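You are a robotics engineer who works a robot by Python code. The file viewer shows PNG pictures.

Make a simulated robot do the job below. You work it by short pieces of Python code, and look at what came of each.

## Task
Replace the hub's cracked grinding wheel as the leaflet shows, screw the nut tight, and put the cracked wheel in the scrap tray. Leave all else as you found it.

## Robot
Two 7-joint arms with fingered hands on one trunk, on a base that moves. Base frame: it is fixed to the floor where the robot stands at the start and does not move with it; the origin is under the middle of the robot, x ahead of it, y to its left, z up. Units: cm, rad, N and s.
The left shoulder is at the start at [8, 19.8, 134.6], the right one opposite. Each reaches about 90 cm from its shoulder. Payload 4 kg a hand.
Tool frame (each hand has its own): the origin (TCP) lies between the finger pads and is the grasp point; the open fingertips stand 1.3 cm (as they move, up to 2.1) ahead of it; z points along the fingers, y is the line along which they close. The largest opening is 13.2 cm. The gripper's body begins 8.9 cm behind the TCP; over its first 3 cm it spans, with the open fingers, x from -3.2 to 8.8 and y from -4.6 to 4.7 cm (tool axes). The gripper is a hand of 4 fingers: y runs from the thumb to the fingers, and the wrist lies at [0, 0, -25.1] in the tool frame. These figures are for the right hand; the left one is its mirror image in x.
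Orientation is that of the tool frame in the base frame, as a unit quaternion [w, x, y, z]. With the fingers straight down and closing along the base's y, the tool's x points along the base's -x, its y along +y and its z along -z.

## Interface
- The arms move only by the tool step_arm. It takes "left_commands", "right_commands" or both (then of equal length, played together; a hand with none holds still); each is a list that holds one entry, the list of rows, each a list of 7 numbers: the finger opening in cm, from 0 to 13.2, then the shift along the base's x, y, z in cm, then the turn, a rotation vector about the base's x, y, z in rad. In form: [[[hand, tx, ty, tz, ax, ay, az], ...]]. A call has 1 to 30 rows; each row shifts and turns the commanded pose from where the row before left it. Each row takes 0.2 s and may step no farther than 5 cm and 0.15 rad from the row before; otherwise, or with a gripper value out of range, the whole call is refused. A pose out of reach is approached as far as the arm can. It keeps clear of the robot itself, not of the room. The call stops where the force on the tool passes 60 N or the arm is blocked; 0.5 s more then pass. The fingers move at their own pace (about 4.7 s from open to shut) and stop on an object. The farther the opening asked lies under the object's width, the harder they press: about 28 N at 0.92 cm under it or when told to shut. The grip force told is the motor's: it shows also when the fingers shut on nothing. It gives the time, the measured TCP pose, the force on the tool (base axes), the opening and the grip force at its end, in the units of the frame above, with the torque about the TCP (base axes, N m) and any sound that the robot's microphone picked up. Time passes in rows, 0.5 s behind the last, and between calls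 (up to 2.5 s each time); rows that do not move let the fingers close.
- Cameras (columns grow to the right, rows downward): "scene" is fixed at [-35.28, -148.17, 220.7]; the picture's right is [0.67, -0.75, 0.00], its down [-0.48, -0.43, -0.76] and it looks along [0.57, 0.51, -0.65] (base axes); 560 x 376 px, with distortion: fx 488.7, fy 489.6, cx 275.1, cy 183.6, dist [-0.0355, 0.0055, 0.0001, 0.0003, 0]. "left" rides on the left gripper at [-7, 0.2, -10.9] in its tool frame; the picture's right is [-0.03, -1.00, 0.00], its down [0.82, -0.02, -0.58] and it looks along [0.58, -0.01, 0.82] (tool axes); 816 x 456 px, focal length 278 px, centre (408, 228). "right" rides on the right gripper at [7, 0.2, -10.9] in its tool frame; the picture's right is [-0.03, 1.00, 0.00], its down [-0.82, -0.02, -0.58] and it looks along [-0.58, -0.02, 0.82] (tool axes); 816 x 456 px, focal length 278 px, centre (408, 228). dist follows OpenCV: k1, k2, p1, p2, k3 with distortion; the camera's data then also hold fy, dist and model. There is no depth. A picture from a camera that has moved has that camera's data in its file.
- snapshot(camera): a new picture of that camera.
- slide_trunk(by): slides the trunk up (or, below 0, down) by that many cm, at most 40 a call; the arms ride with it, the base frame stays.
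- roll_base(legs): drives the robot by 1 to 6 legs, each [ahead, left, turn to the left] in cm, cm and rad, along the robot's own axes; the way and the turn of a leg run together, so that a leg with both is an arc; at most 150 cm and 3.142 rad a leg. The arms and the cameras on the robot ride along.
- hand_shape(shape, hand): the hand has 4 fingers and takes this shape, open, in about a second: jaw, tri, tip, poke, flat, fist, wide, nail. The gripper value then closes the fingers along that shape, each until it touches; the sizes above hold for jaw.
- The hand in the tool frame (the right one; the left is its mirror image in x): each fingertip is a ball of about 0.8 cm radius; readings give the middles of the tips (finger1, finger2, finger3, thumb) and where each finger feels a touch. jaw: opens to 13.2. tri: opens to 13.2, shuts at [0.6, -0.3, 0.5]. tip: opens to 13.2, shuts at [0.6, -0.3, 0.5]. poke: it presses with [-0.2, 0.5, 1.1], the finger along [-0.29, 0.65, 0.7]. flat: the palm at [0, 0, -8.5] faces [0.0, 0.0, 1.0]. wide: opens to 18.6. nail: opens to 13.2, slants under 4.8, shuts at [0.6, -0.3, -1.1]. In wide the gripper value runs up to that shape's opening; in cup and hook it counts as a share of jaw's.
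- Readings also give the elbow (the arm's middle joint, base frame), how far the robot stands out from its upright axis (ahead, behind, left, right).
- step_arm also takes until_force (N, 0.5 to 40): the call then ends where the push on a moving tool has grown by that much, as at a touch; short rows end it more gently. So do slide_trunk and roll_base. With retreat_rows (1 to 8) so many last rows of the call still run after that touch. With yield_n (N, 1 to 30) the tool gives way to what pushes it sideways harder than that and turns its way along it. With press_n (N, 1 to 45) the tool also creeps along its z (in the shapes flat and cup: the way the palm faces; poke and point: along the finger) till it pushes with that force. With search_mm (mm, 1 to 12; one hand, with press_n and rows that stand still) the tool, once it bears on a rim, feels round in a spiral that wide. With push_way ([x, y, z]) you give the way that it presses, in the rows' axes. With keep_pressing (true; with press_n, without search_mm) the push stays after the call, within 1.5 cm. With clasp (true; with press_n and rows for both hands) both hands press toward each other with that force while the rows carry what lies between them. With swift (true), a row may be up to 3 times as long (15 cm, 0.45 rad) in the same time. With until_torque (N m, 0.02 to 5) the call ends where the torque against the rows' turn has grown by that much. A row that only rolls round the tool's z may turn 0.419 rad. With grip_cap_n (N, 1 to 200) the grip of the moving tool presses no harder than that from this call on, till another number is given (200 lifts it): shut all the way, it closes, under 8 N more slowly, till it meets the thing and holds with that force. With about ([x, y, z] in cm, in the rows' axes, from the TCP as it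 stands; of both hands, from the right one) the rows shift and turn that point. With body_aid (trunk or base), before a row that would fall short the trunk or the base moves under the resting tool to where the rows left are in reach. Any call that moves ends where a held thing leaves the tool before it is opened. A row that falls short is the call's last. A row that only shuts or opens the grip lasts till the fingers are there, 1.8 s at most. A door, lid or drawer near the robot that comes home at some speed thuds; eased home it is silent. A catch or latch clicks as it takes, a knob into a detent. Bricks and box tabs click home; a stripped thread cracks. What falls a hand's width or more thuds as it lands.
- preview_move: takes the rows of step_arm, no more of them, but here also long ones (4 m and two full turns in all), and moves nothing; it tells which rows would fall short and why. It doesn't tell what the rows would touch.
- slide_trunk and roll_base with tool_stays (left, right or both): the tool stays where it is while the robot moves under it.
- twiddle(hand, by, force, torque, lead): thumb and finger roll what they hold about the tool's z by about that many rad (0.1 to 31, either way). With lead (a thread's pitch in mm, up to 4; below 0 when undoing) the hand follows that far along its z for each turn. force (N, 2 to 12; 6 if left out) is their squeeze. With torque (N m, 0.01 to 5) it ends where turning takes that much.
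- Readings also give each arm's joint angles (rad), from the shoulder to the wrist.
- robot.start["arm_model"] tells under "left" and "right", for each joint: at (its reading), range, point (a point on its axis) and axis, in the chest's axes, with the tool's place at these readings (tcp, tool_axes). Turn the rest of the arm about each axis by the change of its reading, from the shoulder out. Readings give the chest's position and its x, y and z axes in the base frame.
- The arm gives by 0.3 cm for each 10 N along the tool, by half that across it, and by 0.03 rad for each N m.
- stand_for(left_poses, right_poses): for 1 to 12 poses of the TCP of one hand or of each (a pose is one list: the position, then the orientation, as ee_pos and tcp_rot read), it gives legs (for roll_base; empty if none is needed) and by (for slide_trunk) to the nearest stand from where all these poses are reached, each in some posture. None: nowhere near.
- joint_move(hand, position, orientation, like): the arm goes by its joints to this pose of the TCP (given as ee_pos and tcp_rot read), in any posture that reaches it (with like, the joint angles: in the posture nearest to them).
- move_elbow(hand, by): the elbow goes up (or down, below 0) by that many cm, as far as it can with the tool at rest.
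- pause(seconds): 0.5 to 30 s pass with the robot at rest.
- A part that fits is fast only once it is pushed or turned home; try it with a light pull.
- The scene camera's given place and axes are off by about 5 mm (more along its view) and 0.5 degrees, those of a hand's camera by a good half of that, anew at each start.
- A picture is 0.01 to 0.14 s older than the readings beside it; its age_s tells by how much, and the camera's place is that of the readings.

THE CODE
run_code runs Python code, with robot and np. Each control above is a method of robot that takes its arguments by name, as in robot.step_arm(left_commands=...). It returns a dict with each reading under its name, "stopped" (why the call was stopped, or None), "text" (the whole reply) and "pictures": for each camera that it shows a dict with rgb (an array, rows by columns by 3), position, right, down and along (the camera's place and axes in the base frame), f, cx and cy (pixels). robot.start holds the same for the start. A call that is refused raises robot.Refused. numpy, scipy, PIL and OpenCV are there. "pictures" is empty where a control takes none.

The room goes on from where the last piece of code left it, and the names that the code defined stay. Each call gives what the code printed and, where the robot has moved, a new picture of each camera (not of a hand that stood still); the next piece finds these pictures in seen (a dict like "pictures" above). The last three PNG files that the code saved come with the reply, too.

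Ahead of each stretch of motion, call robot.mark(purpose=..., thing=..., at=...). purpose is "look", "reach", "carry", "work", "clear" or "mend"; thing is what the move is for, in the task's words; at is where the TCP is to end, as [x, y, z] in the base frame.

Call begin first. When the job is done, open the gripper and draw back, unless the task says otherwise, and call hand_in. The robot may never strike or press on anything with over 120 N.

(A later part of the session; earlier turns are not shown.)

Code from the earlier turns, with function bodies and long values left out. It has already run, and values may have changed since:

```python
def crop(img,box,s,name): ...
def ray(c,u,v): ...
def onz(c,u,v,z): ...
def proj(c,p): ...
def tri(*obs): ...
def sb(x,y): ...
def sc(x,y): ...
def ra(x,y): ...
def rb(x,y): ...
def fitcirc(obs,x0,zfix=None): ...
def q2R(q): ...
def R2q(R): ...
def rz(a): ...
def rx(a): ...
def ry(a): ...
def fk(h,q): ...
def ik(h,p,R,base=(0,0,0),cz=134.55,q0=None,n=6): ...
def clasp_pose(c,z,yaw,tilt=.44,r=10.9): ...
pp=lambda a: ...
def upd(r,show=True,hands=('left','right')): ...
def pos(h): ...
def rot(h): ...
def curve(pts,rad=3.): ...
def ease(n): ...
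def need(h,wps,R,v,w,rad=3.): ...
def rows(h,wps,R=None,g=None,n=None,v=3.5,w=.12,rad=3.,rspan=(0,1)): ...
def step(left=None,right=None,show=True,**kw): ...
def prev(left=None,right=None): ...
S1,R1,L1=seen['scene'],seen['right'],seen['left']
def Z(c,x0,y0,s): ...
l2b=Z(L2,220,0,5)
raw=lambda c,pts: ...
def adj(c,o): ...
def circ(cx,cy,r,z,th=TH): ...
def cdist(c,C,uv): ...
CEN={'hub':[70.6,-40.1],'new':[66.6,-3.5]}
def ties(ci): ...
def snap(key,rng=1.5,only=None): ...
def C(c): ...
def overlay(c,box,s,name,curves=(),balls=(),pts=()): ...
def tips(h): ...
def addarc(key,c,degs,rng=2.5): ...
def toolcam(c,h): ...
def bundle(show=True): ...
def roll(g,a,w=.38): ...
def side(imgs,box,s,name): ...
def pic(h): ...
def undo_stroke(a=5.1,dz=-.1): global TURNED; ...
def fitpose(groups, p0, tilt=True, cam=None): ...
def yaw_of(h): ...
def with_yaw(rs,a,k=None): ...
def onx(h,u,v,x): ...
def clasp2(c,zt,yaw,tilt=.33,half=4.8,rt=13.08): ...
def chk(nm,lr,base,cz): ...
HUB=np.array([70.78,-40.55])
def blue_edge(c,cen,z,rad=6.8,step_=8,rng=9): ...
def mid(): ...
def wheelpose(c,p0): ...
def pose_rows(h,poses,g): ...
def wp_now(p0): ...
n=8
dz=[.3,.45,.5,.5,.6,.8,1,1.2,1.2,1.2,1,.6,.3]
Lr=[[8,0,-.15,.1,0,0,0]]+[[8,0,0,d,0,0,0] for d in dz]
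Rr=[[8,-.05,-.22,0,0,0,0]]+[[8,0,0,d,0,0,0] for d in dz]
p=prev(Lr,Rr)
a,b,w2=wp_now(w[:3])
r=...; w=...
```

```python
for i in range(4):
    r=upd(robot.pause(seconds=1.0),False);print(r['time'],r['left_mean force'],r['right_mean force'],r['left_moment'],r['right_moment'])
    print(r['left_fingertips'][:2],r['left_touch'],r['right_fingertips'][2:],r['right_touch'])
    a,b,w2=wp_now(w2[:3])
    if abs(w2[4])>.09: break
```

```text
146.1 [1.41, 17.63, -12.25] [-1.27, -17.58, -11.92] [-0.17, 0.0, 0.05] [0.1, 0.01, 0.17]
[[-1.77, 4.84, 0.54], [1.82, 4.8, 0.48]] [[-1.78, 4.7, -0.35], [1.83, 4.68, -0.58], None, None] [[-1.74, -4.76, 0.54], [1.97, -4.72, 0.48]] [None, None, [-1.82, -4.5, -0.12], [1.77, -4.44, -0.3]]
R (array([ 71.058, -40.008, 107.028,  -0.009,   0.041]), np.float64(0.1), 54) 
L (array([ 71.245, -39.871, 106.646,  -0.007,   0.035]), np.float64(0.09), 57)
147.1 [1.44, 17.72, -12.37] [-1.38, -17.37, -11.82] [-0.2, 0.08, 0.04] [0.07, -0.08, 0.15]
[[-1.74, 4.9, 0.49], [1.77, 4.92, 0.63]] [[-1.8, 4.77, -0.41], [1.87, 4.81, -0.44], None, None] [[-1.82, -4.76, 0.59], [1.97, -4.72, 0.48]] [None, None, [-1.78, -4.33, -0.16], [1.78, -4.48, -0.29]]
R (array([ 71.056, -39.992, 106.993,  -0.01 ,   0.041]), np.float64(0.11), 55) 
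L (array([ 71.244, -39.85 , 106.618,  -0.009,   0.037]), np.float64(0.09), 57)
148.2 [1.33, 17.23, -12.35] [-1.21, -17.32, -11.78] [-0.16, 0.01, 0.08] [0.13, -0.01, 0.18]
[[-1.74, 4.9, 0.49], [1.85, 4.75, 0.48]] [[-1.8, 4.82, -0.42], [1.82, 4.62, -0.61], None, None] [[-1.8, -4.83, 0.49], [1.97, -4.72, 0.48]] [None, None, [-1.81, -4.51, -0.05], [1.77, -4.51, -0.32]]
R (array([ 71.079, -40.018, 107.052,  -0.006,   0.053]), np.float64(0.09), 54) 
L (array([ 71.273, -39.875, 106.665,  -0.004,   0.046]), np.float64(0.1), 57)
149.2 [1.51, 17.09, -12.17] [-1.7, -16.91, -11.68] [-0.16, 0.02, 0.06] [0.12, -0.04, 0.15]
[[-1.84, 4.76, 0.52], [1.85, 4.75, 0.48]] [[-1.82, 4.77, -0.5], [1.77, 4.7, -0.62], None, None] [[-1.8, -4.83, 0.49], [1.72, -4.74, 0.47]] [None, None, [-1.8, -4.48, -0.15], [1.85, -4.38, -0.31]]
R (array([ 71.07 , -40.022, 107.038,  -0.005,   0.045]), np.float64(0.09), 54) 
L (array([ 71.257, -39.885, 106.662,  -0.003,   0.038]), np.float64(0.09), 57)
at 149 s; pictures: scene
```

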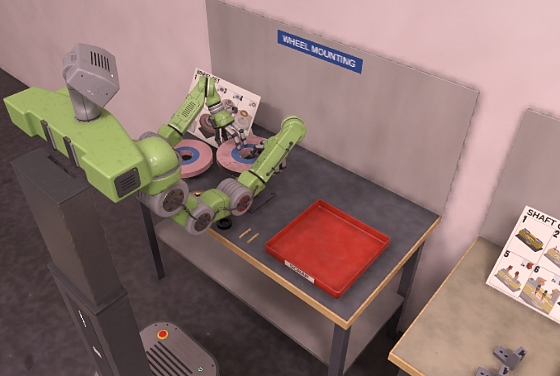

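```python
robot.mark(purpose='carry',thing='cracked wheel',at=[74.2,-88.0,89.3])
r=upd(robot.roll_base(legs=[[5.0,-38.5,0]]))
m=(pos('left')+pos('right'))/2
a,b,w=wp_now(m+[0,.3,.4]);print(m)
TRP=[[52.5,-65.55,89.05],[85.2,-65.4,89.05],[85.25,-97.9,89.05],[52.5,-98.1,89.05]]
def poly(P_): 
    P_=np.array(P_,float);return np.vstack([np.linspace(P_[i],P_[(i+1)%len(P_)],200) for i in range(len(P_))])
overlay(a,(0,0,816,456),1.8,'a.png',[poly(TRP)]);overlay(b,(0,0,816,456),1.8,'b.png',[poly(TRP)])
```

```text
time: 163.1
left_ee_pos: [76.01, -71.02, 106.39]
left_tcp_rot: [-0.001, -0.006, 0.961, -0.277]
left_wrist_force: [2.0, 17.0, -13.2]
left_moment: [-0.18, 0.05, 0.07]
left_width: 8.08
left_grip_force: 0.0
left_shape: jaw
left_fingertips: [[-1.84, 4.76, 0.52], [1.85, 4.75, 0.48], [1.8, -4.82, 0.5], [-1.81, -4.77, 0.6]]
left_touch: [[-1.79, 4.72, -0.55], [1.77, 4.82, -0.61], -, -]
right_ee_pos: [75.79, -87.35, 106.58]
right_tcp_rot: [-0.002, -0.001, 0.961, 0.276]
right_wrist_force: [-0.9, -16.7, -12.3]
right_moment: [0.14, -0.07, 0.17]
right_width: 7.97
right_grip_force: 0.0
right_shape: jaw
right_fingertips: [[1.74, 4.73, 0.47], [-1.84, 4.81, 0.49], [-1.8, -4.83, 0.49], [1.97, -4.77, 0.5]]
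right_touch: [-, -, [-1.79, -4.52, -0.19], [1.81, -4.43, -0.3]]
robot x, y, heading: [14.06, -79.64, 0.001]
--
R (array([ 76.003, -78.856, 107.076,  -0.005,   0.037]), np.float64(0.11), 46) 
L (array([ 76.019, -78.821, 106.683,  -0.001,   0.031]), np.float64(0.1), 57)
[ 75.9   -79.185 106.485]
at 163 s; pictures: scene, right, left, a.png, b.png
```

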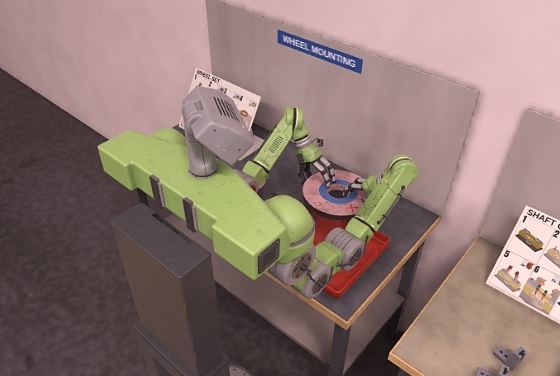

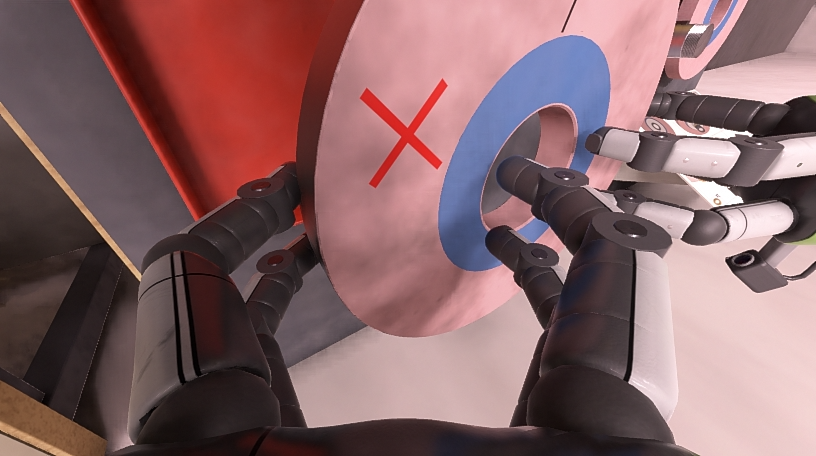

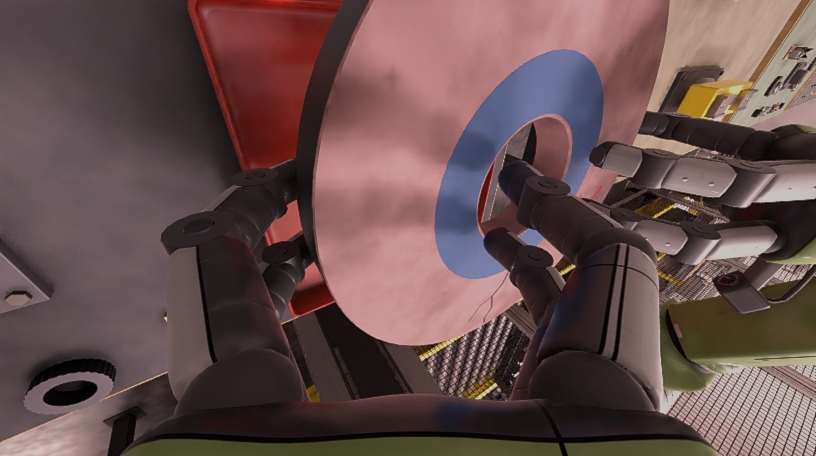

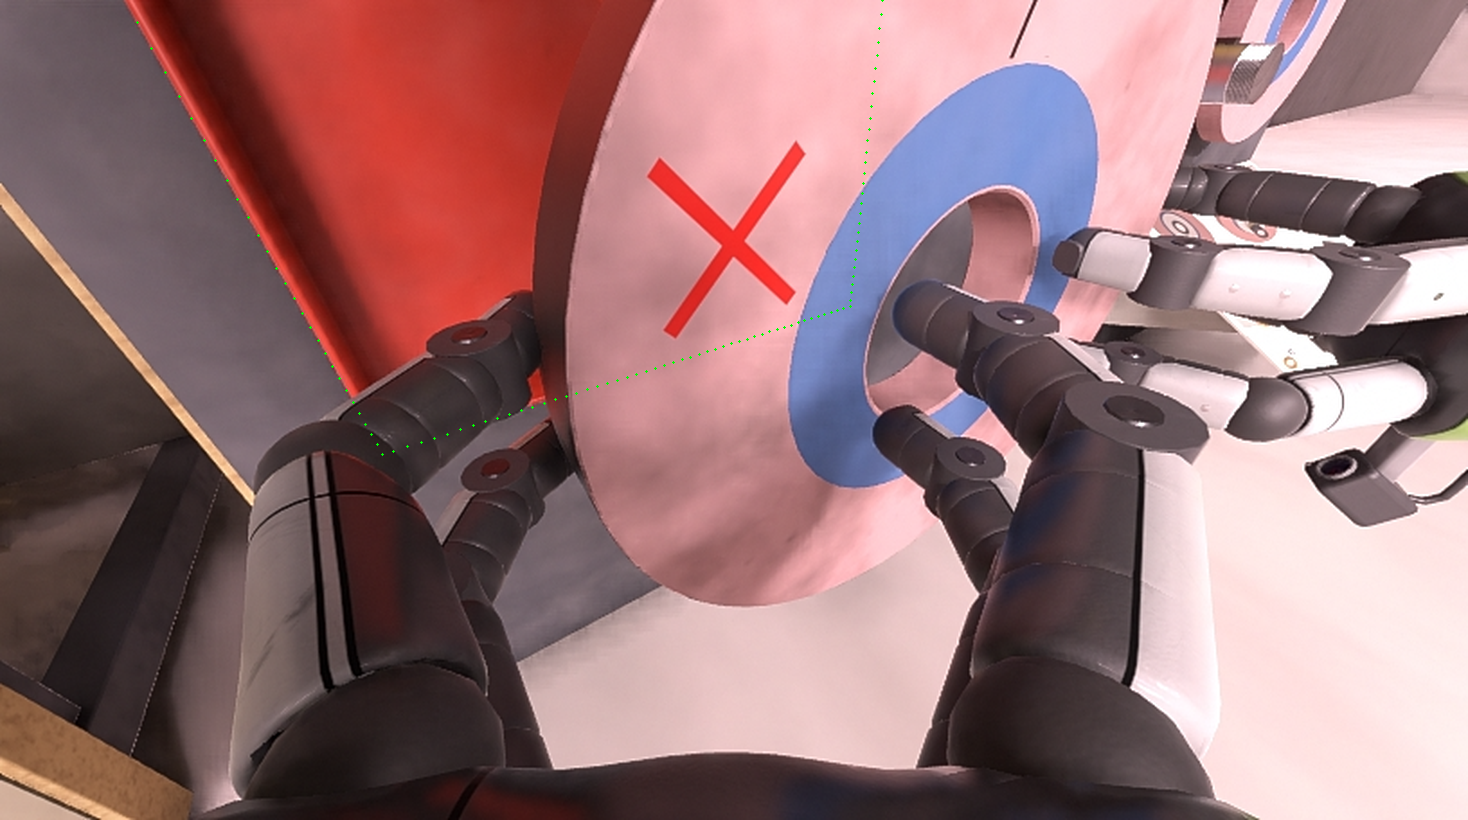

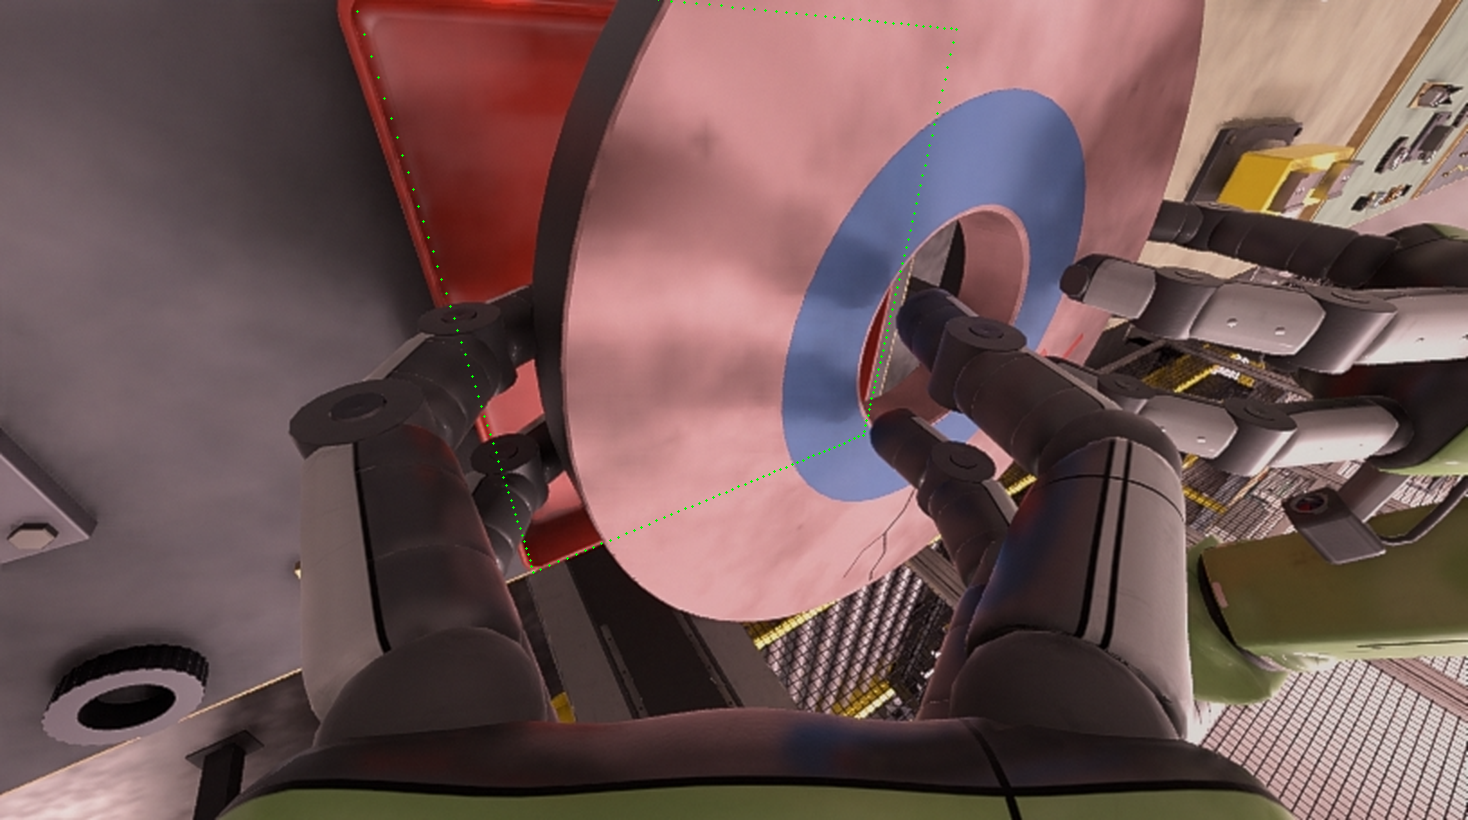

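```python
TRAY=np.array([68.9,-81.65])
def both_rows(wps,yaw,n,g,rad=3):
    m=(pos('left')+pos('right'))/2;c,s=curve([m]+list(wps),rad);e=ease(n)
    p=np.stack([np.interp(e*s[-1],s,c[:,i]) for i in range(3)],1)
    A=[[g]+[float(x) for x in p[i+1]-p[i]]+[0,0,float(yaw*(e[i+1]-e[i]))] for i in range(n)]
    out={h:pose_rows(h,[(p[i]+rz(yaw*e[i]).apply(pos(h)-m),rz(yaw*e[i])*rot(h)) for i in range(1,n+1)],g) for h in ('left','right')}
    return A,out['left'],out['right']
A,Lr,Rr=both_rows([[*TRAY,97],[*TRAY,89.3]],0,14,8)
A,Lr,Rr=both_rows([[*TRAY,95.5]],.76,18,8)
p=prev(Lr,Rr)
prev(Lr+[[8,0,0,-1,0,0,0]]*7,Rr+[[8,0,0,-1,0,0,0]]*7)
if 'every row' in p['text']:
    r=step(A,A,about=mid());print(r['left_joint angles'],r['right_joint angles'],r['chest position'])
    m=(pos('left')+pos('right'))/2
    a,b,w=wp_now(m+[0,.3,.4]);print(m,tips('left').round(2),tips('right').round(2))
```

```text
every row is in reach
left fingertips at the last pose, as now bent (base frame): [[61.8, -72.1, 93.0], [59.2, -74.6, 93.0], [64.8, -80.5, 98.1], [67.4, -78.1, 98.1]]
right fingertips at the last pose, as now bent (base frame): [[70.1, -85.2, 98.4], [72.8, -82.7, 98.4], [78.4, -88.6, 93.3], [75.7, -91.1, 93.3]]
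right hand would fall short: row 22, 24 (row 22: the arm is stretched; short by 0.7 cm and 0.0 rad; the last pose is in reach with the trunk moved by -5.0 cm; with body_aid the robot looks for a place from which the rows are in reach)
left fingertips at the last pose, as now bent (base frame): [[61.8, -72.1, 86.0], [59.2, -74.6, 86.0], [64.8, -80.5, 91.1], [67.4, -78.1, 91.1]]
right fingertips at the last pose, as now bent (base frame): [[70.1, -85.2, 91.4], [72.8, -82.7, 91.4], [78.4, -88.6, 86.3], [75.7, -91.1, 86.3]]
time: 167.1
left_ee_pos: [63.58, -75.64, 95.42]
left_tcp_rot: [0.102, -0.362, 0.89, -0.256]
left_wrist_force: [-11.1, 12.5, -12.3]
left_moment: [-0.17, -0.13, 0.09]
left_width: 8.03
left_grip_force: 0.0
left_shape: jaw
left_fingertips: [[-1.84, 4.76, 0.52], [1.85, 4.75, 0.48], [1.8, -4.82, 0.5], [-1.81, -4.77, 0.6]]
left_touch: [[-1.78, 4.82, -0.45], [1.8, 4.72, -0.58], -, -]
right_ee_pos: [74.78, -87.52, 95.87]
right_tcp_rot: [-0.105, -0.357, 0.893, 0.255]
right_wrist_force: [10.2, -13.5, -10.9]
right_moment: [0.05, 0.03, 0.15]
right_width: 7.92
right_grip_force: 0.0
right_shape: jaw
right_fingertips: [[1.74, 4.73, 0.47], [-1.84, 4.81, 0.49], [-1.71, -4.66, 0.53], [1.78, -4.7, 0.49]]
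right_touch: [-, -, [-1.84, -4.46, -0.14], [1.83, -4.4, -0.28]]
robot x, y, heading: [14.06, -79.61, 0.001]
--
[-0.202, -0.138, 0.387, 1.927, 2.74, 2.086, -1.196] [-0.031, 1.023, 0.133, 0.382, 2.623, 2.443, -0.038] [14.68, -79.25, 134.45]
R (array([ 69.06 , -81.329,  96.083,  -0.038,   0.011]), np.float64(0.08), 55) 
L (array([ 68.917, -81.218,  95.925,  -0.03 ,   0.008]), np.float64(0.12), 57)
[ 69.18  -81.58   95.645] [[ 62.27 -71.67  92.45]
 [ 59.61 -74.23  92.5 ]
 [ 65.33 -80.01  97.56]
 [ 67.92 -77.5   97.43]] [[ 70.59 -85.63  97.99]
 [ 73.12 -83.1   97.99]
 [ 78.54 -89.01  92.94]
 [ 76.05 -91.46  92.97]]
at 167 s; pictures: scene, right, left
```

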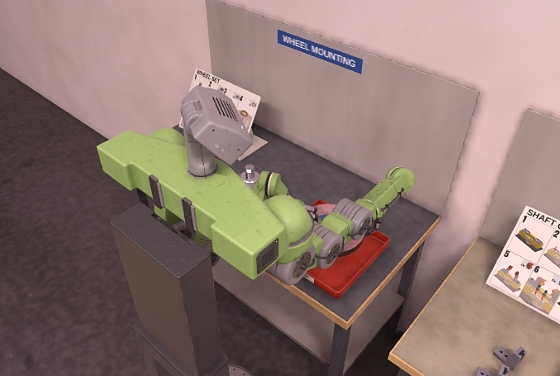

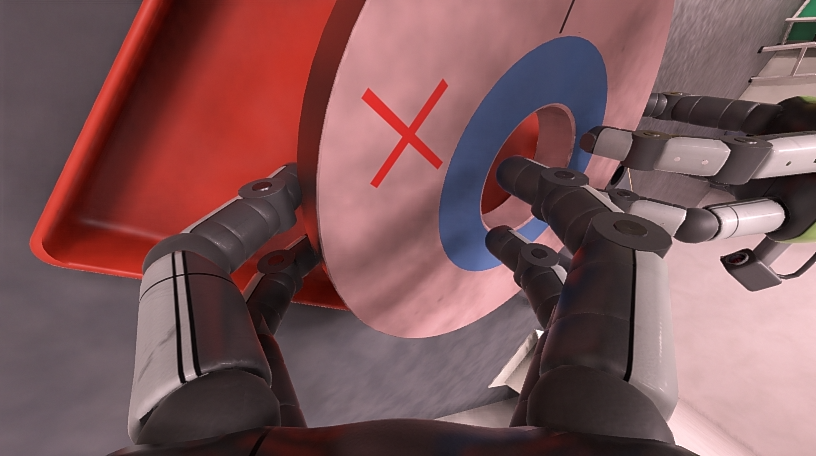

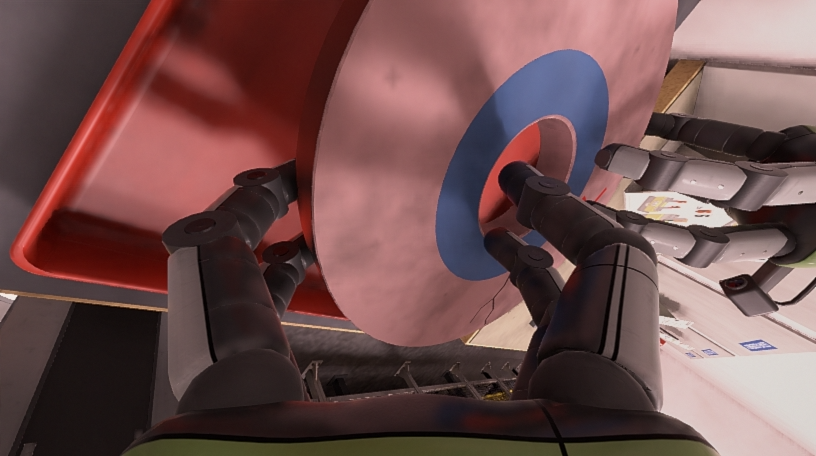

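```python
r=upd(robot.slide_trunk(by=-6.6,until_force=5));print(r['chest position'],r['left_elbow'],r['right_elbow'])
m=(pos('left')+pos('right'))/2
a,b,w=wp_now(m+[0,.3,.4]);print(m,tips('left').round(2),tips('right').round(2))
```

```text
time: 171.7
left_ee_pos: [63.35, -75.28, 88.88]
left_tcp_rot: [0.098, -0.363, 0.892, -0.252]
left_wrist_force: [-7.4, 11.1, -4.9]
left_moment: [0.03, -0.01, 0.09]
left_width: 7.72
left_grip_force: 0.0
left_shape: jaw
left_fingertips: [[-1.83, 4.32, 0.56], [1.77, 4.38, 0.47], [1.8, -4.82, 0.5], [-1.81, -4.77, 0.6]]
left_touch: [[-1.91, 4.27, 0.08], [1.69, 4.32, 0.0], -, -]
right_ee_pos: [74.57, -87.75, 89.1]
right_tcp_rot: [-0.105, -0.359, 0.892, 0.254]
right_wrist_force: [7.2, -7.6, -10.0]
right_moment: [0.14, 0.09, 0.1]
right_width: 7.76
right_grip_force: 0.0
right_shape: jaw
right_fingertips: [[1.74, 4.73, 0.47], [-1.84, 4.81, 0.49], [-1.78, -4.68, 0.39], [1.73, -4.5, 0.48]]
right_touch: [-, -, [-1.77, -4.27, -0.11], [1.73, -4.3, 0.0]]
robot x, y, heading: [14.06, -79.61, 0.001]
stopped: the force on the tool changed by as much as was asked; the commanded pose is now the measured one
--
[14.57, -79.26, 127.94] [27.37, -60.65, 95.67] [53.48, -98.0, 116.06]
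R (array([ 68.944, -81.394,  89.687,  -0.025,   0.03 ]), np.float64(0.11), 54) 
L (array([ 68.929, -81.38 ,  89.486,  -0.018,   0.027]), np.float64(0.1), 56)
[ 68.96  -81.515  88.99 ] [[ 62.28 -71.58  86.14]
 [ 59.63 -74.02  86.21]
 [ 65.12 -79.66  90.98]
 [ 67.71 -77.15  90.84]] [[ 70.37 -85.88  91.21]
 [ 72.89 -83.34  91.22]
 [ 78.46 -89.24  86.29]
 [ 75.79 -91.53  86.32]]
at 172 s; pictures: scene, right, left
```

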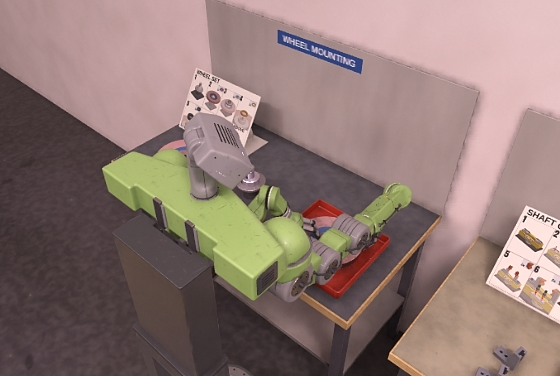

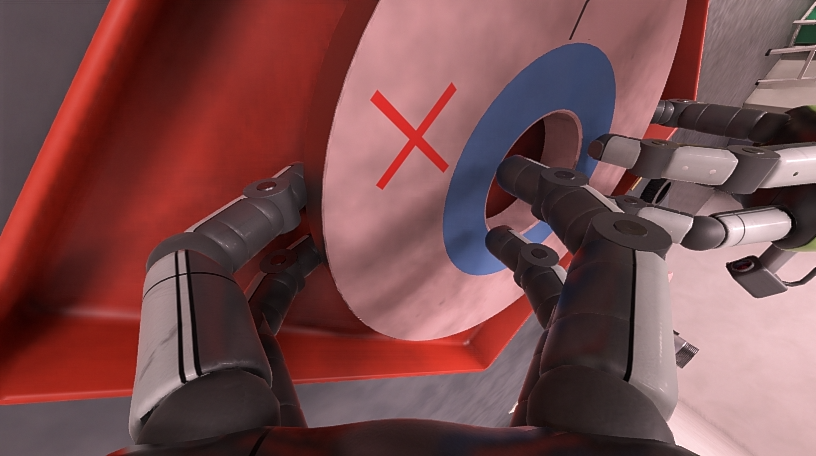

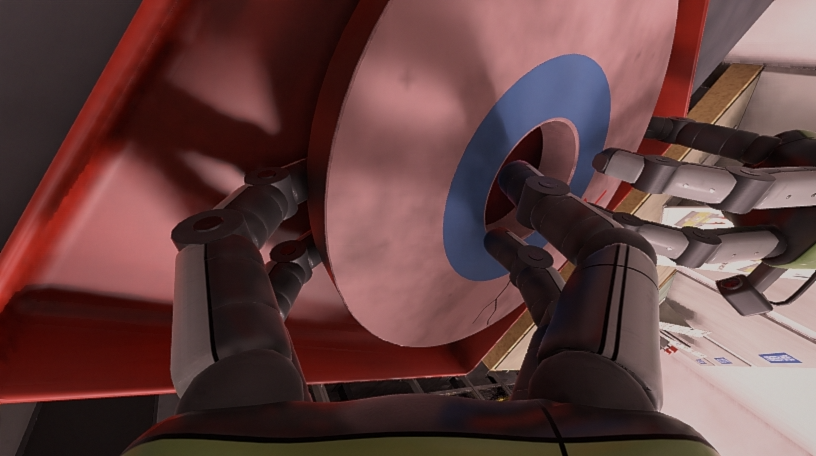

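```python
c0=np.array([68.96,-81.5]);n=14
ps=[clasp2(c0,86.15+.4*t,.755,.55-.14*t,4.8,12.25+1.75*t) for t in np.arange(1,n+1)/n]
Lr=pose_rows('left',[p[0] for p in ps],8);Rr=pose_rows('right',[p[1] for p in ps],8)
print(np.round(Lr[:2],3),np.round(Rr[:2],3))
p=prev(Lr,Rr)
if 'every row' in p['text']:
    robot.mark(purpose='clear',thing='cracked wheel',at=[float(x) for x in ps[-1][1][0]])
    r=step(Lr,Rr)
    a,b,w=wp_now([*c0,88]);print(tips('left').round(2),tips('right').round(2))
```

```text
[[ 8.    -0.225 -0.019  0.195  0.011 -0.001 -0.016]
 [ 8.    -0.066  0.07  -0.01   0.007  0.007  0.   ]] [[ 8.     0.225  0.049 -0.025 -0.009 -0.015 -0.012]
 [ 8.     0.066 -0.07  -0.01  -0.007 -0.007  0.   ]]
every row is in reach
left fingertips at the last pose, as now bent (base frame): [[61.2, -70.7, 87.1], [58.5, -73.1, 87.1], [64.2, -79.3, 90.8], [66.8, -76.8, 90.7]]
right fingertips at the last pose, as now bent (base frame): [[71.1, -86.2, 90.9], [73.8, -83.7, 90.9], [79.7, -90.0, 87.2], [77.0, -92.4, 87.2]]
time: 174.9
left_ee_pos: [62.36, -74.64, 89.36]
left_tcp_rot: [0.078, -0.359, 0.911, -0.19]
left_wrist_force: [-0.4, 1.2, 1.1]
left_moment: [0.06, 0.01, 0.03]
left_width: 7.89
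left_grip_force: 0.0
left_shape: jaw
left_fingertips: [[-1.8, 4.35, 0.62], [1.81, 4.79, 0.6], [1.8, -4.82, 0.5], [-1.81, -4.77, 0.6]]
left_touch: [[-1.72, 3.73, 0.78], -, -, -]
right_ee_pos: [75.45, -88.26, 89.41]
right_tcp_rot: [-0.075, -0.36, 0.911, 0.189]
right_wrist_force: [-0.8, -0.1, 0.6]
right_moment: [-0.01, -0.01, 0.02]
right_width: 7.94
right_grip_force: 0.0
right_shape: jaw
right_fingertips: [[1.74, 4.73, 0.47], [-1.84, 4.81, 0.49], [-1.79, -4.65, 0.55], [1.76, -4.67, 0.54]]
robot x, y, heading: [14.06, -79.61, 0.001]
--
R (array([ 68.662, -81.173,  87.939,  -0.003,   0.001]), np.float64(0.09), 56) 
L (array([ 68.724, -81.231,  87.873,   0.005,  -0.004]), np.float64(0.1), 58)
[[ 61.13 -70.67  87.05]
 [ 58.22 -72.84  86.88]
 [ 64.19 -79.25  90.83]
 [ 66.82 -76.78  90.74]] [[ 71.09 -86.15  90.86]
 [ 73.64 -83.64  90.87]
 [ 79.52 -89.99  87.05]
 [ 76.95 -92.43  87.06]]
at 175 s; pictures: scene, right, left
```

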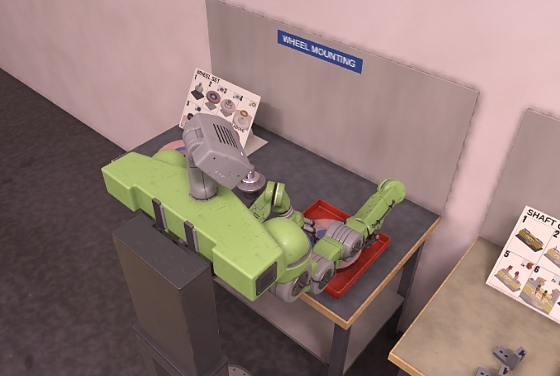

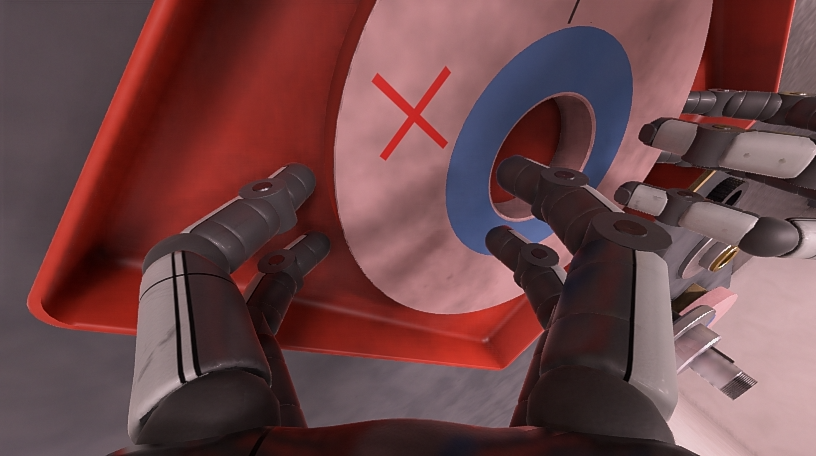

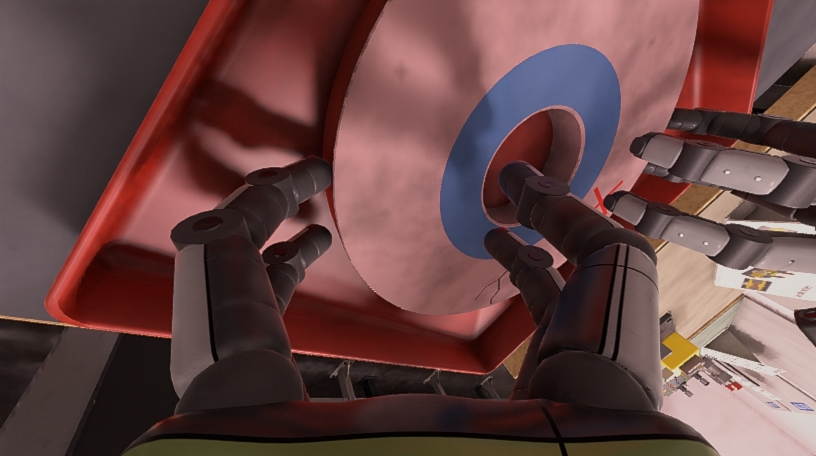

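```python
NEW=np.array(CEN['new'])
print('batten',[onz(C(c),u,v,87.8).round(1) for c,u,v in l2b([(370,108),(830,118),(400,287),(825,292)])],onz(C(R1),441,35,85.2).round(1),onz(C(L1),717,50,85.2).round(1))
for cz in (128,131,135):
    chk('new',clasp2(NEW,86.85,0,.56,4.8,12.2),(9,-4,0),cz);chk('newup',clasp2(NEW,103.5,0,.56,4.8,12.2),(9,-4,0),cz);chk('hubup',clasp2(HUB,103.5,0,.56,4.8,12.2),(9,-40.5,0),cz);chk('hub',clasp2(HUB,92.7,0,.56,4.8,12.2),(9,-40.5,0),cz)
(lp,lR),(rp,rR)=clasp2([64.5,-79.6],97.6,0,.5,4.8,14.6)
n=14
Lr=rows('left',[pos('left')+[-.4,.4,8],lp],lR,n=n,rad=4,rspan=(.3,1))
Rr=rows('right',[pos('right')+[.2,-.2,8],rp],rR,n=n,rad=4,rspan=(.3,1))
print(np.abs(np.array(Rr)).max(0),np.abs(np.array(Lr)).max(0))
p=prev(Lr,Rr)
if 'every row' in p['text']:
    robot.mark(purpose='clear',thing='cracked wheel',at=[float(x) for x in rp])
    r=step(Lr,Rr);print(r['left_joint angles'],r['right_joint angles'],r['chest position'],r['left_elbow'],r['right_elbow'])
```

```text
batten [array([67.8, -0.4, 87.8]), array([67.8, -7.4, 87.8]), array([65.4, -0.4, 87.8]), array([65.5, -7.3, 87.8])] [57.7  4.1 85.2] [57.6  4.  85.2]
new (9, -4, 0) 128 0.0 [ 0.04  0.39  0.34  1.26  2.75  2.51 -2.37] 0.0 [0.04 0.39 0.33 1.26 2.75 2.51 0.77]
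newup (9, -4, 0) 128 0.0 [ 0.04  0.3   1.21  0.63  2.49  2.86 -2.57] 0.0 [0.04 0.29 1.21 0.62 2.49 2.86 0.56]
hubup (9, -40.5, 0) 128 0.0 [ 0.03  0.56  0.83  0.74  2.49  2.86 -2.57] 0.0 [0.04 0.56 0.84 0.73 2.49 2.86 0.57]
hub (9, -40.5, 0) 128 0.0 [ 0.03  0.58  0.35  1.1   2.7   2.59 -2.4 ] 0.0 [0.04 0.58 0.35 1.1  2.7  2.6  0.73]
new (9, -4, 0) 131 0.0 [ 0.04  0.38  0.29  1.23  2.83  2.39 -2.32] 0.0 [0.04 0.38 0.28 1.23 2.83 2.39 0.81]
newup (9, -4, 0) 131 0.0 [ 0.04  0.28  1.05  0.8   2.49  2.86 -2.57] 0.0 [0.04 0.28 1.05 0.8  2.49 2.86 0.56]
hubup (9, -40.5, 0) 131 0.0 [ 0.03  0.57  0.65  0.92  2.49  2.86 -2.56] 0.0 [0.04 0.57 0.65 0.91 2.49 2.86 0.57]
hub (9, -40.5, 0) 131 0.0 [ 0.03  0.57  0.3   1.1   2.78  2.47 -2.35] 0.0 [0.04 0.57 0.29 1.1  2.78 2.48 0.78]
new (9, -4, 0) 135 0.46 [ 0.03  0.6  -0.21  1.44  2.86  2.3  -2.3 ] 0.48 [ 0.04  0.6  -0.21  1.44  2.86  2.3   0.84]
newup (9, -4, 0) 135 0.0 [ 0.04  0.32  0.76  1.05  2.49  2.86 -2.57] 0.0 [0.04 0.32 0.77 1.04 2.49 2.86 0.56]
hubup (9, -40.5, 0) 135 0.0 [ 0.03  0.58  0.46  1.06  2.59  2.74 -2.48] 0.0 [0.04 0.58 0.45 1.06 2.58 2.75 0.65]
hub (9, -40.5, 0) 135 0.0 [ 0.03  0.58  0.19  1.1   2.86  2.33 -2.3 ] 0.0 [0.04 0.58 0.18 1.1  2.86 2.33 0.83]
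[8.         1.61122371 0.25538495 1.68419062 0.01123915 0.00436076
 0.09770001] [8.         0.49144397 1.01913029 1.26671557 0.01098009 0.00352148
 0.09762745]
every row is in reach
left fingertips at the last pose, as now bent (base frame): [[66.3, -65.5, 97.7], [62.7, -65.0, 97.6], [62.7, -73.4, 102.2], [66.3, -73.5, 102.1]]
right fingertips at the last pose, as now bent (base frame): [[62.8, -85.8, 102.2], [66.4, -85.8, 102.2], [66.4, -94.3, 97.6], [62.8, -94.2, 97.7]]
time: 178.3
left_ee_pos: [64.48, -69.01, 100.46]
left_tcp_rot: [0.002, 0.0, 0.969, -0.249]
left_wrist_force: [-0.3, 0.0, 0.6]
left_moment: [0.04, 0.01, 0.01]
left_width: 8.05
left_grip_force: 0.0
left_shape: jaw
left_fingertips: [[-1.81, 4.74, 0.66], [1.81, 4.79, 0.6], [1.8, -4.82, 0.5], [-1.81, -4.77, 0.6]]
right_ee_pos: [64.47, -90.39, 100.3]
right_tcp_rot: [0.0, 0.002, 0.969, 0.248]
right_wrist_force: [1.4, -0.9, -0.1]
right_moment: [-0.01, 0.03, 0.01]
right_width: 7.95
right_grip_force: 0.1
right_shape: jaw
right_fingertips: [[1.74, 4.73, 0.47], [-1.84, 4.81, 0.49], [-1.79, -4.65, 0.55], [1.76, -4.67, 0.54]]
robot x, y, heading: [14.06, -79.61, 0.001]
--
[0.059, -0.166, 1.415, 0.864, 2.403, 2.882, -2.655] [0.082, -0.19, 1.51, 0.75, 2.485, 2.784, 0.536] [14.17, -79.25, 128.25] [36.38, -58.44, 109.54] [35.59, -99.97, 110.94]
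at 178 s; pictures: scene, right, left
```

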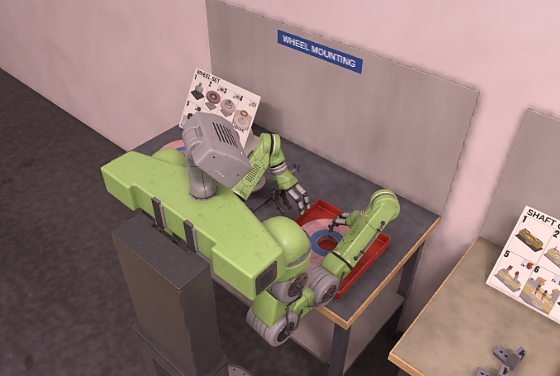

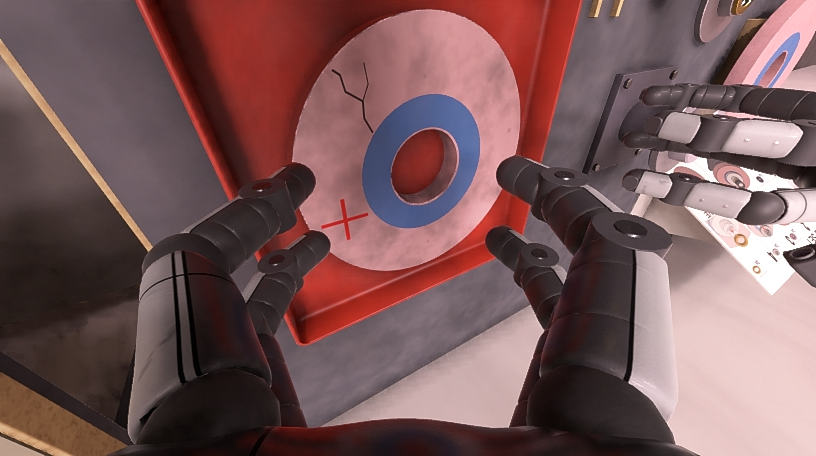

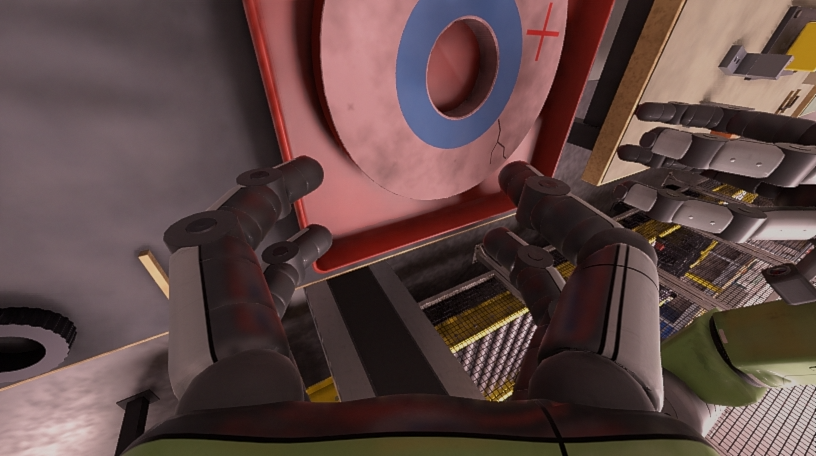

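```python
robot.mark(purpose='reach',thing='new wheel',at=[66.6,-12.5,89.8])
r=upd(robot.roll_base(legs=[[-5.3,75.4,0]]))
a,b,w=wp_now([*NEW,90.3]);RN,LN=a,b
```

```text
time: 183.1
left_ee_pos: [59.03, 6.15, 100.29]
left_tcp_rot: [0.001, 0.0, 0.969, -0.249]
left_wrist_force: [-0.3, 0.7, 1.1]
left_moment: [-0.01, 0.0, 0.02]
left_width: 8.05
left_grip_force: 0.1
left_shape: jaw
left_fingertips: [[-1.81, 4.74, 0.66], [1.81, 4.79, 0.6], [1.8, -4.82, 0.5], [-1.81, -4.77, 0.6]]
right_ee_pos: [59.28, -15.31, 100.38]
right_tcp_rot: [0.001, -0.001, 0.969, 0.248]
right_wrist_force: [0.4, -0.2, 0.0]
right_moment: [0.02, -0.02, -0.01]
right_width: 7.95
right_grip_force: 0.0
right_shape: jaw
right_fingertips: [[1.74, 4.73, 0.47], [-1.84, 4.81, 0.49], [-1.79, -4.65, 0.55], [1.76, -4.67, 0.54]]
robot x, y, heading: [8.52, -4.31, 0.003]
--
R (array([66.547, -3.994, 90.325, -0.003,  0.003]), np.float64(0.07), 65) 
L (array([66.745, -3.916, 90.339,  0.004, -0.004]), np.float64(0.06), 38)
at 183 s; pictures: scene, right, left
```

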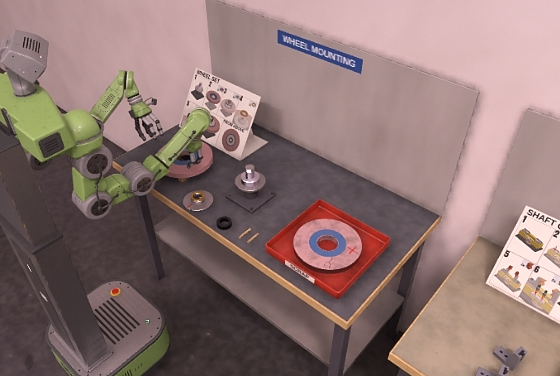

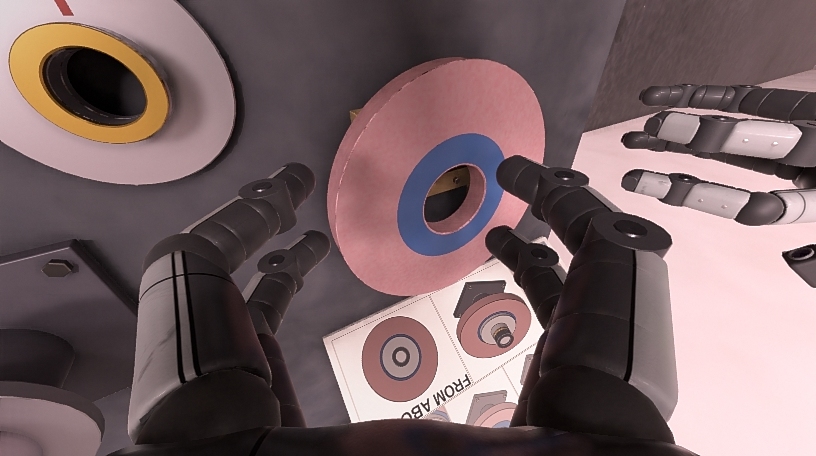

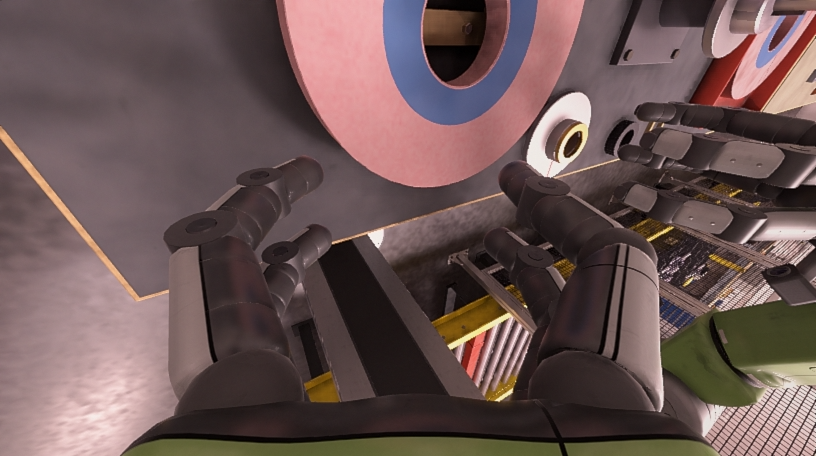

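```python
NEW=np.array([66.63,-3.96])
W=[clasp2(NEW,z,0,.56,4.8,rt) for rt,z in ((14.5,92.5),(14.4,86.85),(12.45,86.85))]
n=16
Lr=rows('left',[w_[0][0] for w_ in W],W[0][0][1],n=n,rad=2.5,rspan=(0,.6))
Rr=rows('right',[w_[1][0] for w_ in W],W[0][1][1],n=n,rad=2.5,rspan=(0,.6))
p=prev(Lr,Rr)
if 'every row' in p['text']:
    robot.mark(purpose='reach',thing='new wheel',at=[float(x) for x in W[-1][1][0]])
    r=step(Lr,Rr);print(tips('left').round(2),tips('right').round(2))
    a,b,w=wp_now([*NEW,90.3])
```

```text
every row is in reach
left fingertips at the last pose, as now bent (base frame): [[68.5, 8.3, 86.8], [64.9, 8.4, 86.9], [64.9, 0.3, 91.9], [68.5, 0.2, 91.9]]
right fingertips at the last pose, as now bent (base frame): [[64.8, -8.2, 92.0], [68.4, -8.2, 92.0], [68.4, -16.3, 86.9], [64.8, -16.2, 86.9]]
time: 187.1
left_ee_pos: [66.63, 4.62, 89.98]
left_tcp_rot: [-0.001, -0.001, 0.961, -0.276]
left_wrist_force: [0.2, 0.3, -0.8]
left_moment: [0.04, 0.02, -0.02]
left_width: 8.05
left_grip_force: 0.1
left_shape: jaw
left_fingertips: [[-1.81, 4.74, 0.66], [1.81, 4.79, 0.6], [1.8, -4.82, 0.5], [-1.81, -4.77, 0.6]]
right_ee_pos: [66.62, -12.6, 89.67]
right_tcp_rot: [0.001, -0.001, 0.962, 0.274]
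right_wrist_force: [-0.4, -1.4, 0.0]
right_moment: [-0.01, -0.01, -0.01]
right_width: 7.97
right_grip_force: 0.1
right_shape: jaw
right_fingertips: [[1.74, 4.73, 0.47], [-1.84, 4.81, 0.49], [-1.79, -4.65, 0.55], [1.79, -4.86, 0.52]]
right_touch: [-, -, -, [1.75, -4.27, -0.41]]
robot x, y, heading: [8.51, -4.3, 0.003]
--
[[68.43  8.29 86.9 ]
 [64.81  8.36 86.93]
 [64.84  0.27 92.12]
 [68.45  0.26 92.  ]] [[ 64.87  -8.33  91.76]
 [ 68.45  -8.25  91.79]
 [ 68.42 -16.26  86.76]
 [ 64.84 -16.46  86.66]]
R (array([66.638, -3.962, 90.419, -0.   ,  0.001]), np.float64(0.1), 57) 
L (array([66.565, -4.037, 90.278,  0.003, -0.004]), np.float64(0.1), 54)
at 187 s; pictures: scene, right, left
```

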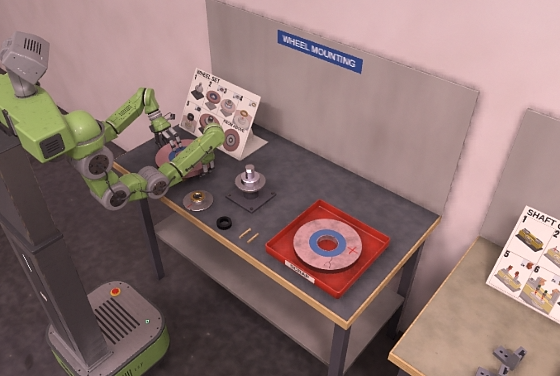

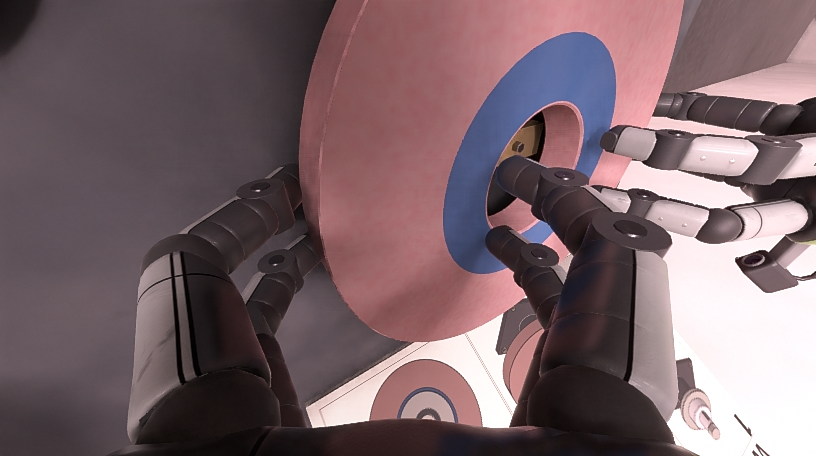

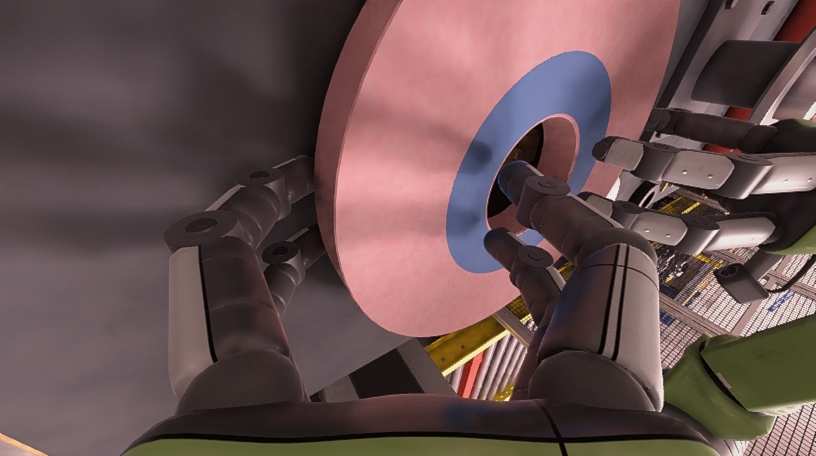

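```python
robot.mark(purpose='carry',thing='new wheel',at=[70.8,-48.7,95.8])
n=7
Lr=[[8,0,-.8/n,.5/n,0,0,0]]*n+[[8,0,0,.25,0,0,0]]*4
Rr=[[8,0,.7/n,.6/n,0,0,0]]*n+[[8,0,0,.25,0,0,0]]*4
r=step(Lr,Rr)
a,b,w=wp_now([*NEW,91.2])
ok=(not r['stopped']) and r['left_wrist_force'][1]>8 and r['right_wrist_force'][1]<-8 and r['left_wrist_force'][2]+r['right_wrist_force'][2]<-20 and np.abs(w[3:]).max()<.06 and r['right_grip_force']<1
print(ok)
if ok:
    A,Lr,Rr=both_rows([(pos('left')+pos('right'))/2+[0,0,9],(pos('left')+pos('right'))/2+[2,0,15]],0,13,8)
    p=prev(Lr,Rr)
    if 'every row' in p['text']:
        r=step(Lr,Rr);print(r['left_joint angles'],r['right_joint angles'],r['chest position'])
        a,b,w=wp_now((pos('left')+pos('right'))/2+[0,0,.4])
```

```text
time: 189.8
left_ee_pos: [66.66, 4.2, 90.79]
left_tcp_rot: [-0.003, -0.002, 0.961, -0.277]
left_wrist_force: [0.8, 10.7, -11.7]
left_moment: [-0.27, 0.01, -0.02]
left_width: 8.46
left_grip_force: 0.0
left_shape: jaw
left_fingertips: [[-1.77, 5.36, 0.4], [1.82, 5.24, 0.48], [1.8, -4.82, 0.5], [-1.81, -4.77, 0.6]]
left_touch: [[-1.83, 5.02, -0.16], [1.79, 4.99, -0.31], -, -]
right_ee_pos: [66.73, -12.19, 90.97]
right_tcp_rot: [-0.001, 0.0, 0.961, 0.277]
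right_wrist_force: [-0.6, -10.4, -11.2]
right_moment: [0.24, -0.03, 0.16]
right_width: 8.09
right_grip_force: 0.0
right_shape: jaw
right_fingertips: [[1.74, 4.73, 0.47], [-1.84, 4.81, 0.49], [-1.74, -4.89, 0.5], [1.77, -4.98, 0.55]]
right_touch: [-, -, [-1.86, -4.63, -0.19], [1.8, -4.61, -0.44]]
robot x, y, heading: [8.52, -4.3, 0.003]
--
R (array([66.543, -3.724, 90.917, -0.018,  0.028]), np.float64(0.1), 55) 
L (array([66.624, -3.682, 90.923, -0.014,  0.02 ]), np.float64(0.08), 58)
True
every row is in reach
left fingertips at the last pose, as now bent (base frame): [[70.5, 8.1, 103.1], [66.9, 8.0, 103.1], [66.9, -0.5, 108.4], [70.5, -0.5, 108.4]]
right fingertips at the last pose, as now bent (base frame): [[66.8, -7.5, 108.6], [70.4, -7.5, 108.6], [70.4, -15.7, 103.4], [66.8, -15.8, 103.4]]
time: 192.9
left_ee_pos: [68.82, 4.36, 105.58]
left_tcp_rot: [-0.003, -0.002, 0.961, -0.275]
left_wrist_force: [1.3, 13.5, -12.2]
left_moment: [-0.21, 0.02, -0.04]
left_width: 8.08
left_grip_force: 0.0
left_shape: jaw
left_fingertips: [[-1.76, 4.81, 0.5], [1.82, 4.68, 0.56], [1.8, -4.82, 0.5], [-1.81, -4.77, 0.6]]
left_touch: [[-1.76, 4.6, -0.18], [1.8, 4.71, -0.37], -, -]
right_ee_pos: [68.76, -12.22, 105.71]
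right_tcp_rot: [-0.002, 0.0, 0.962, 0.274]
right_wrist_force: [-0.8, -13.3, -12.0]
right_moment: [0.2, -0.02, 0.15]
right_width: 7.87
right_grip_force: 0.0
right_shape: jaw
right_fingertips: [[1.74, 4.73, 0.47], [-1.84, 4.81, 0.49], [-1.74, -4.63, 0.56], [1.84, -4.73, 0.52]]
right_touch: [-, -, [-1.82, -4.34, -0.24], [1.8, -4.38, -0.42]]
robot x, y, heading: [8.51, -4.3, 0.003]
--
[0.038, 0.401, 1.115, 0.583, 2.574, 2.756, -2.498] [0.033, 0.401, 1.098, 0.616, 2.548, 2.787, 0.625] [9.34, -4.16, 127.93]
R (array([ 68.889,  -3.764, 106.102,  -0.012,   0.054]), np.float64(0.08), 54) 
L (array([ 68.986,  -3.749, 105.917,  -0.009,   0.049]), np.float64(0.08), 57)
at 193 s; pictures: scene, right, left
```

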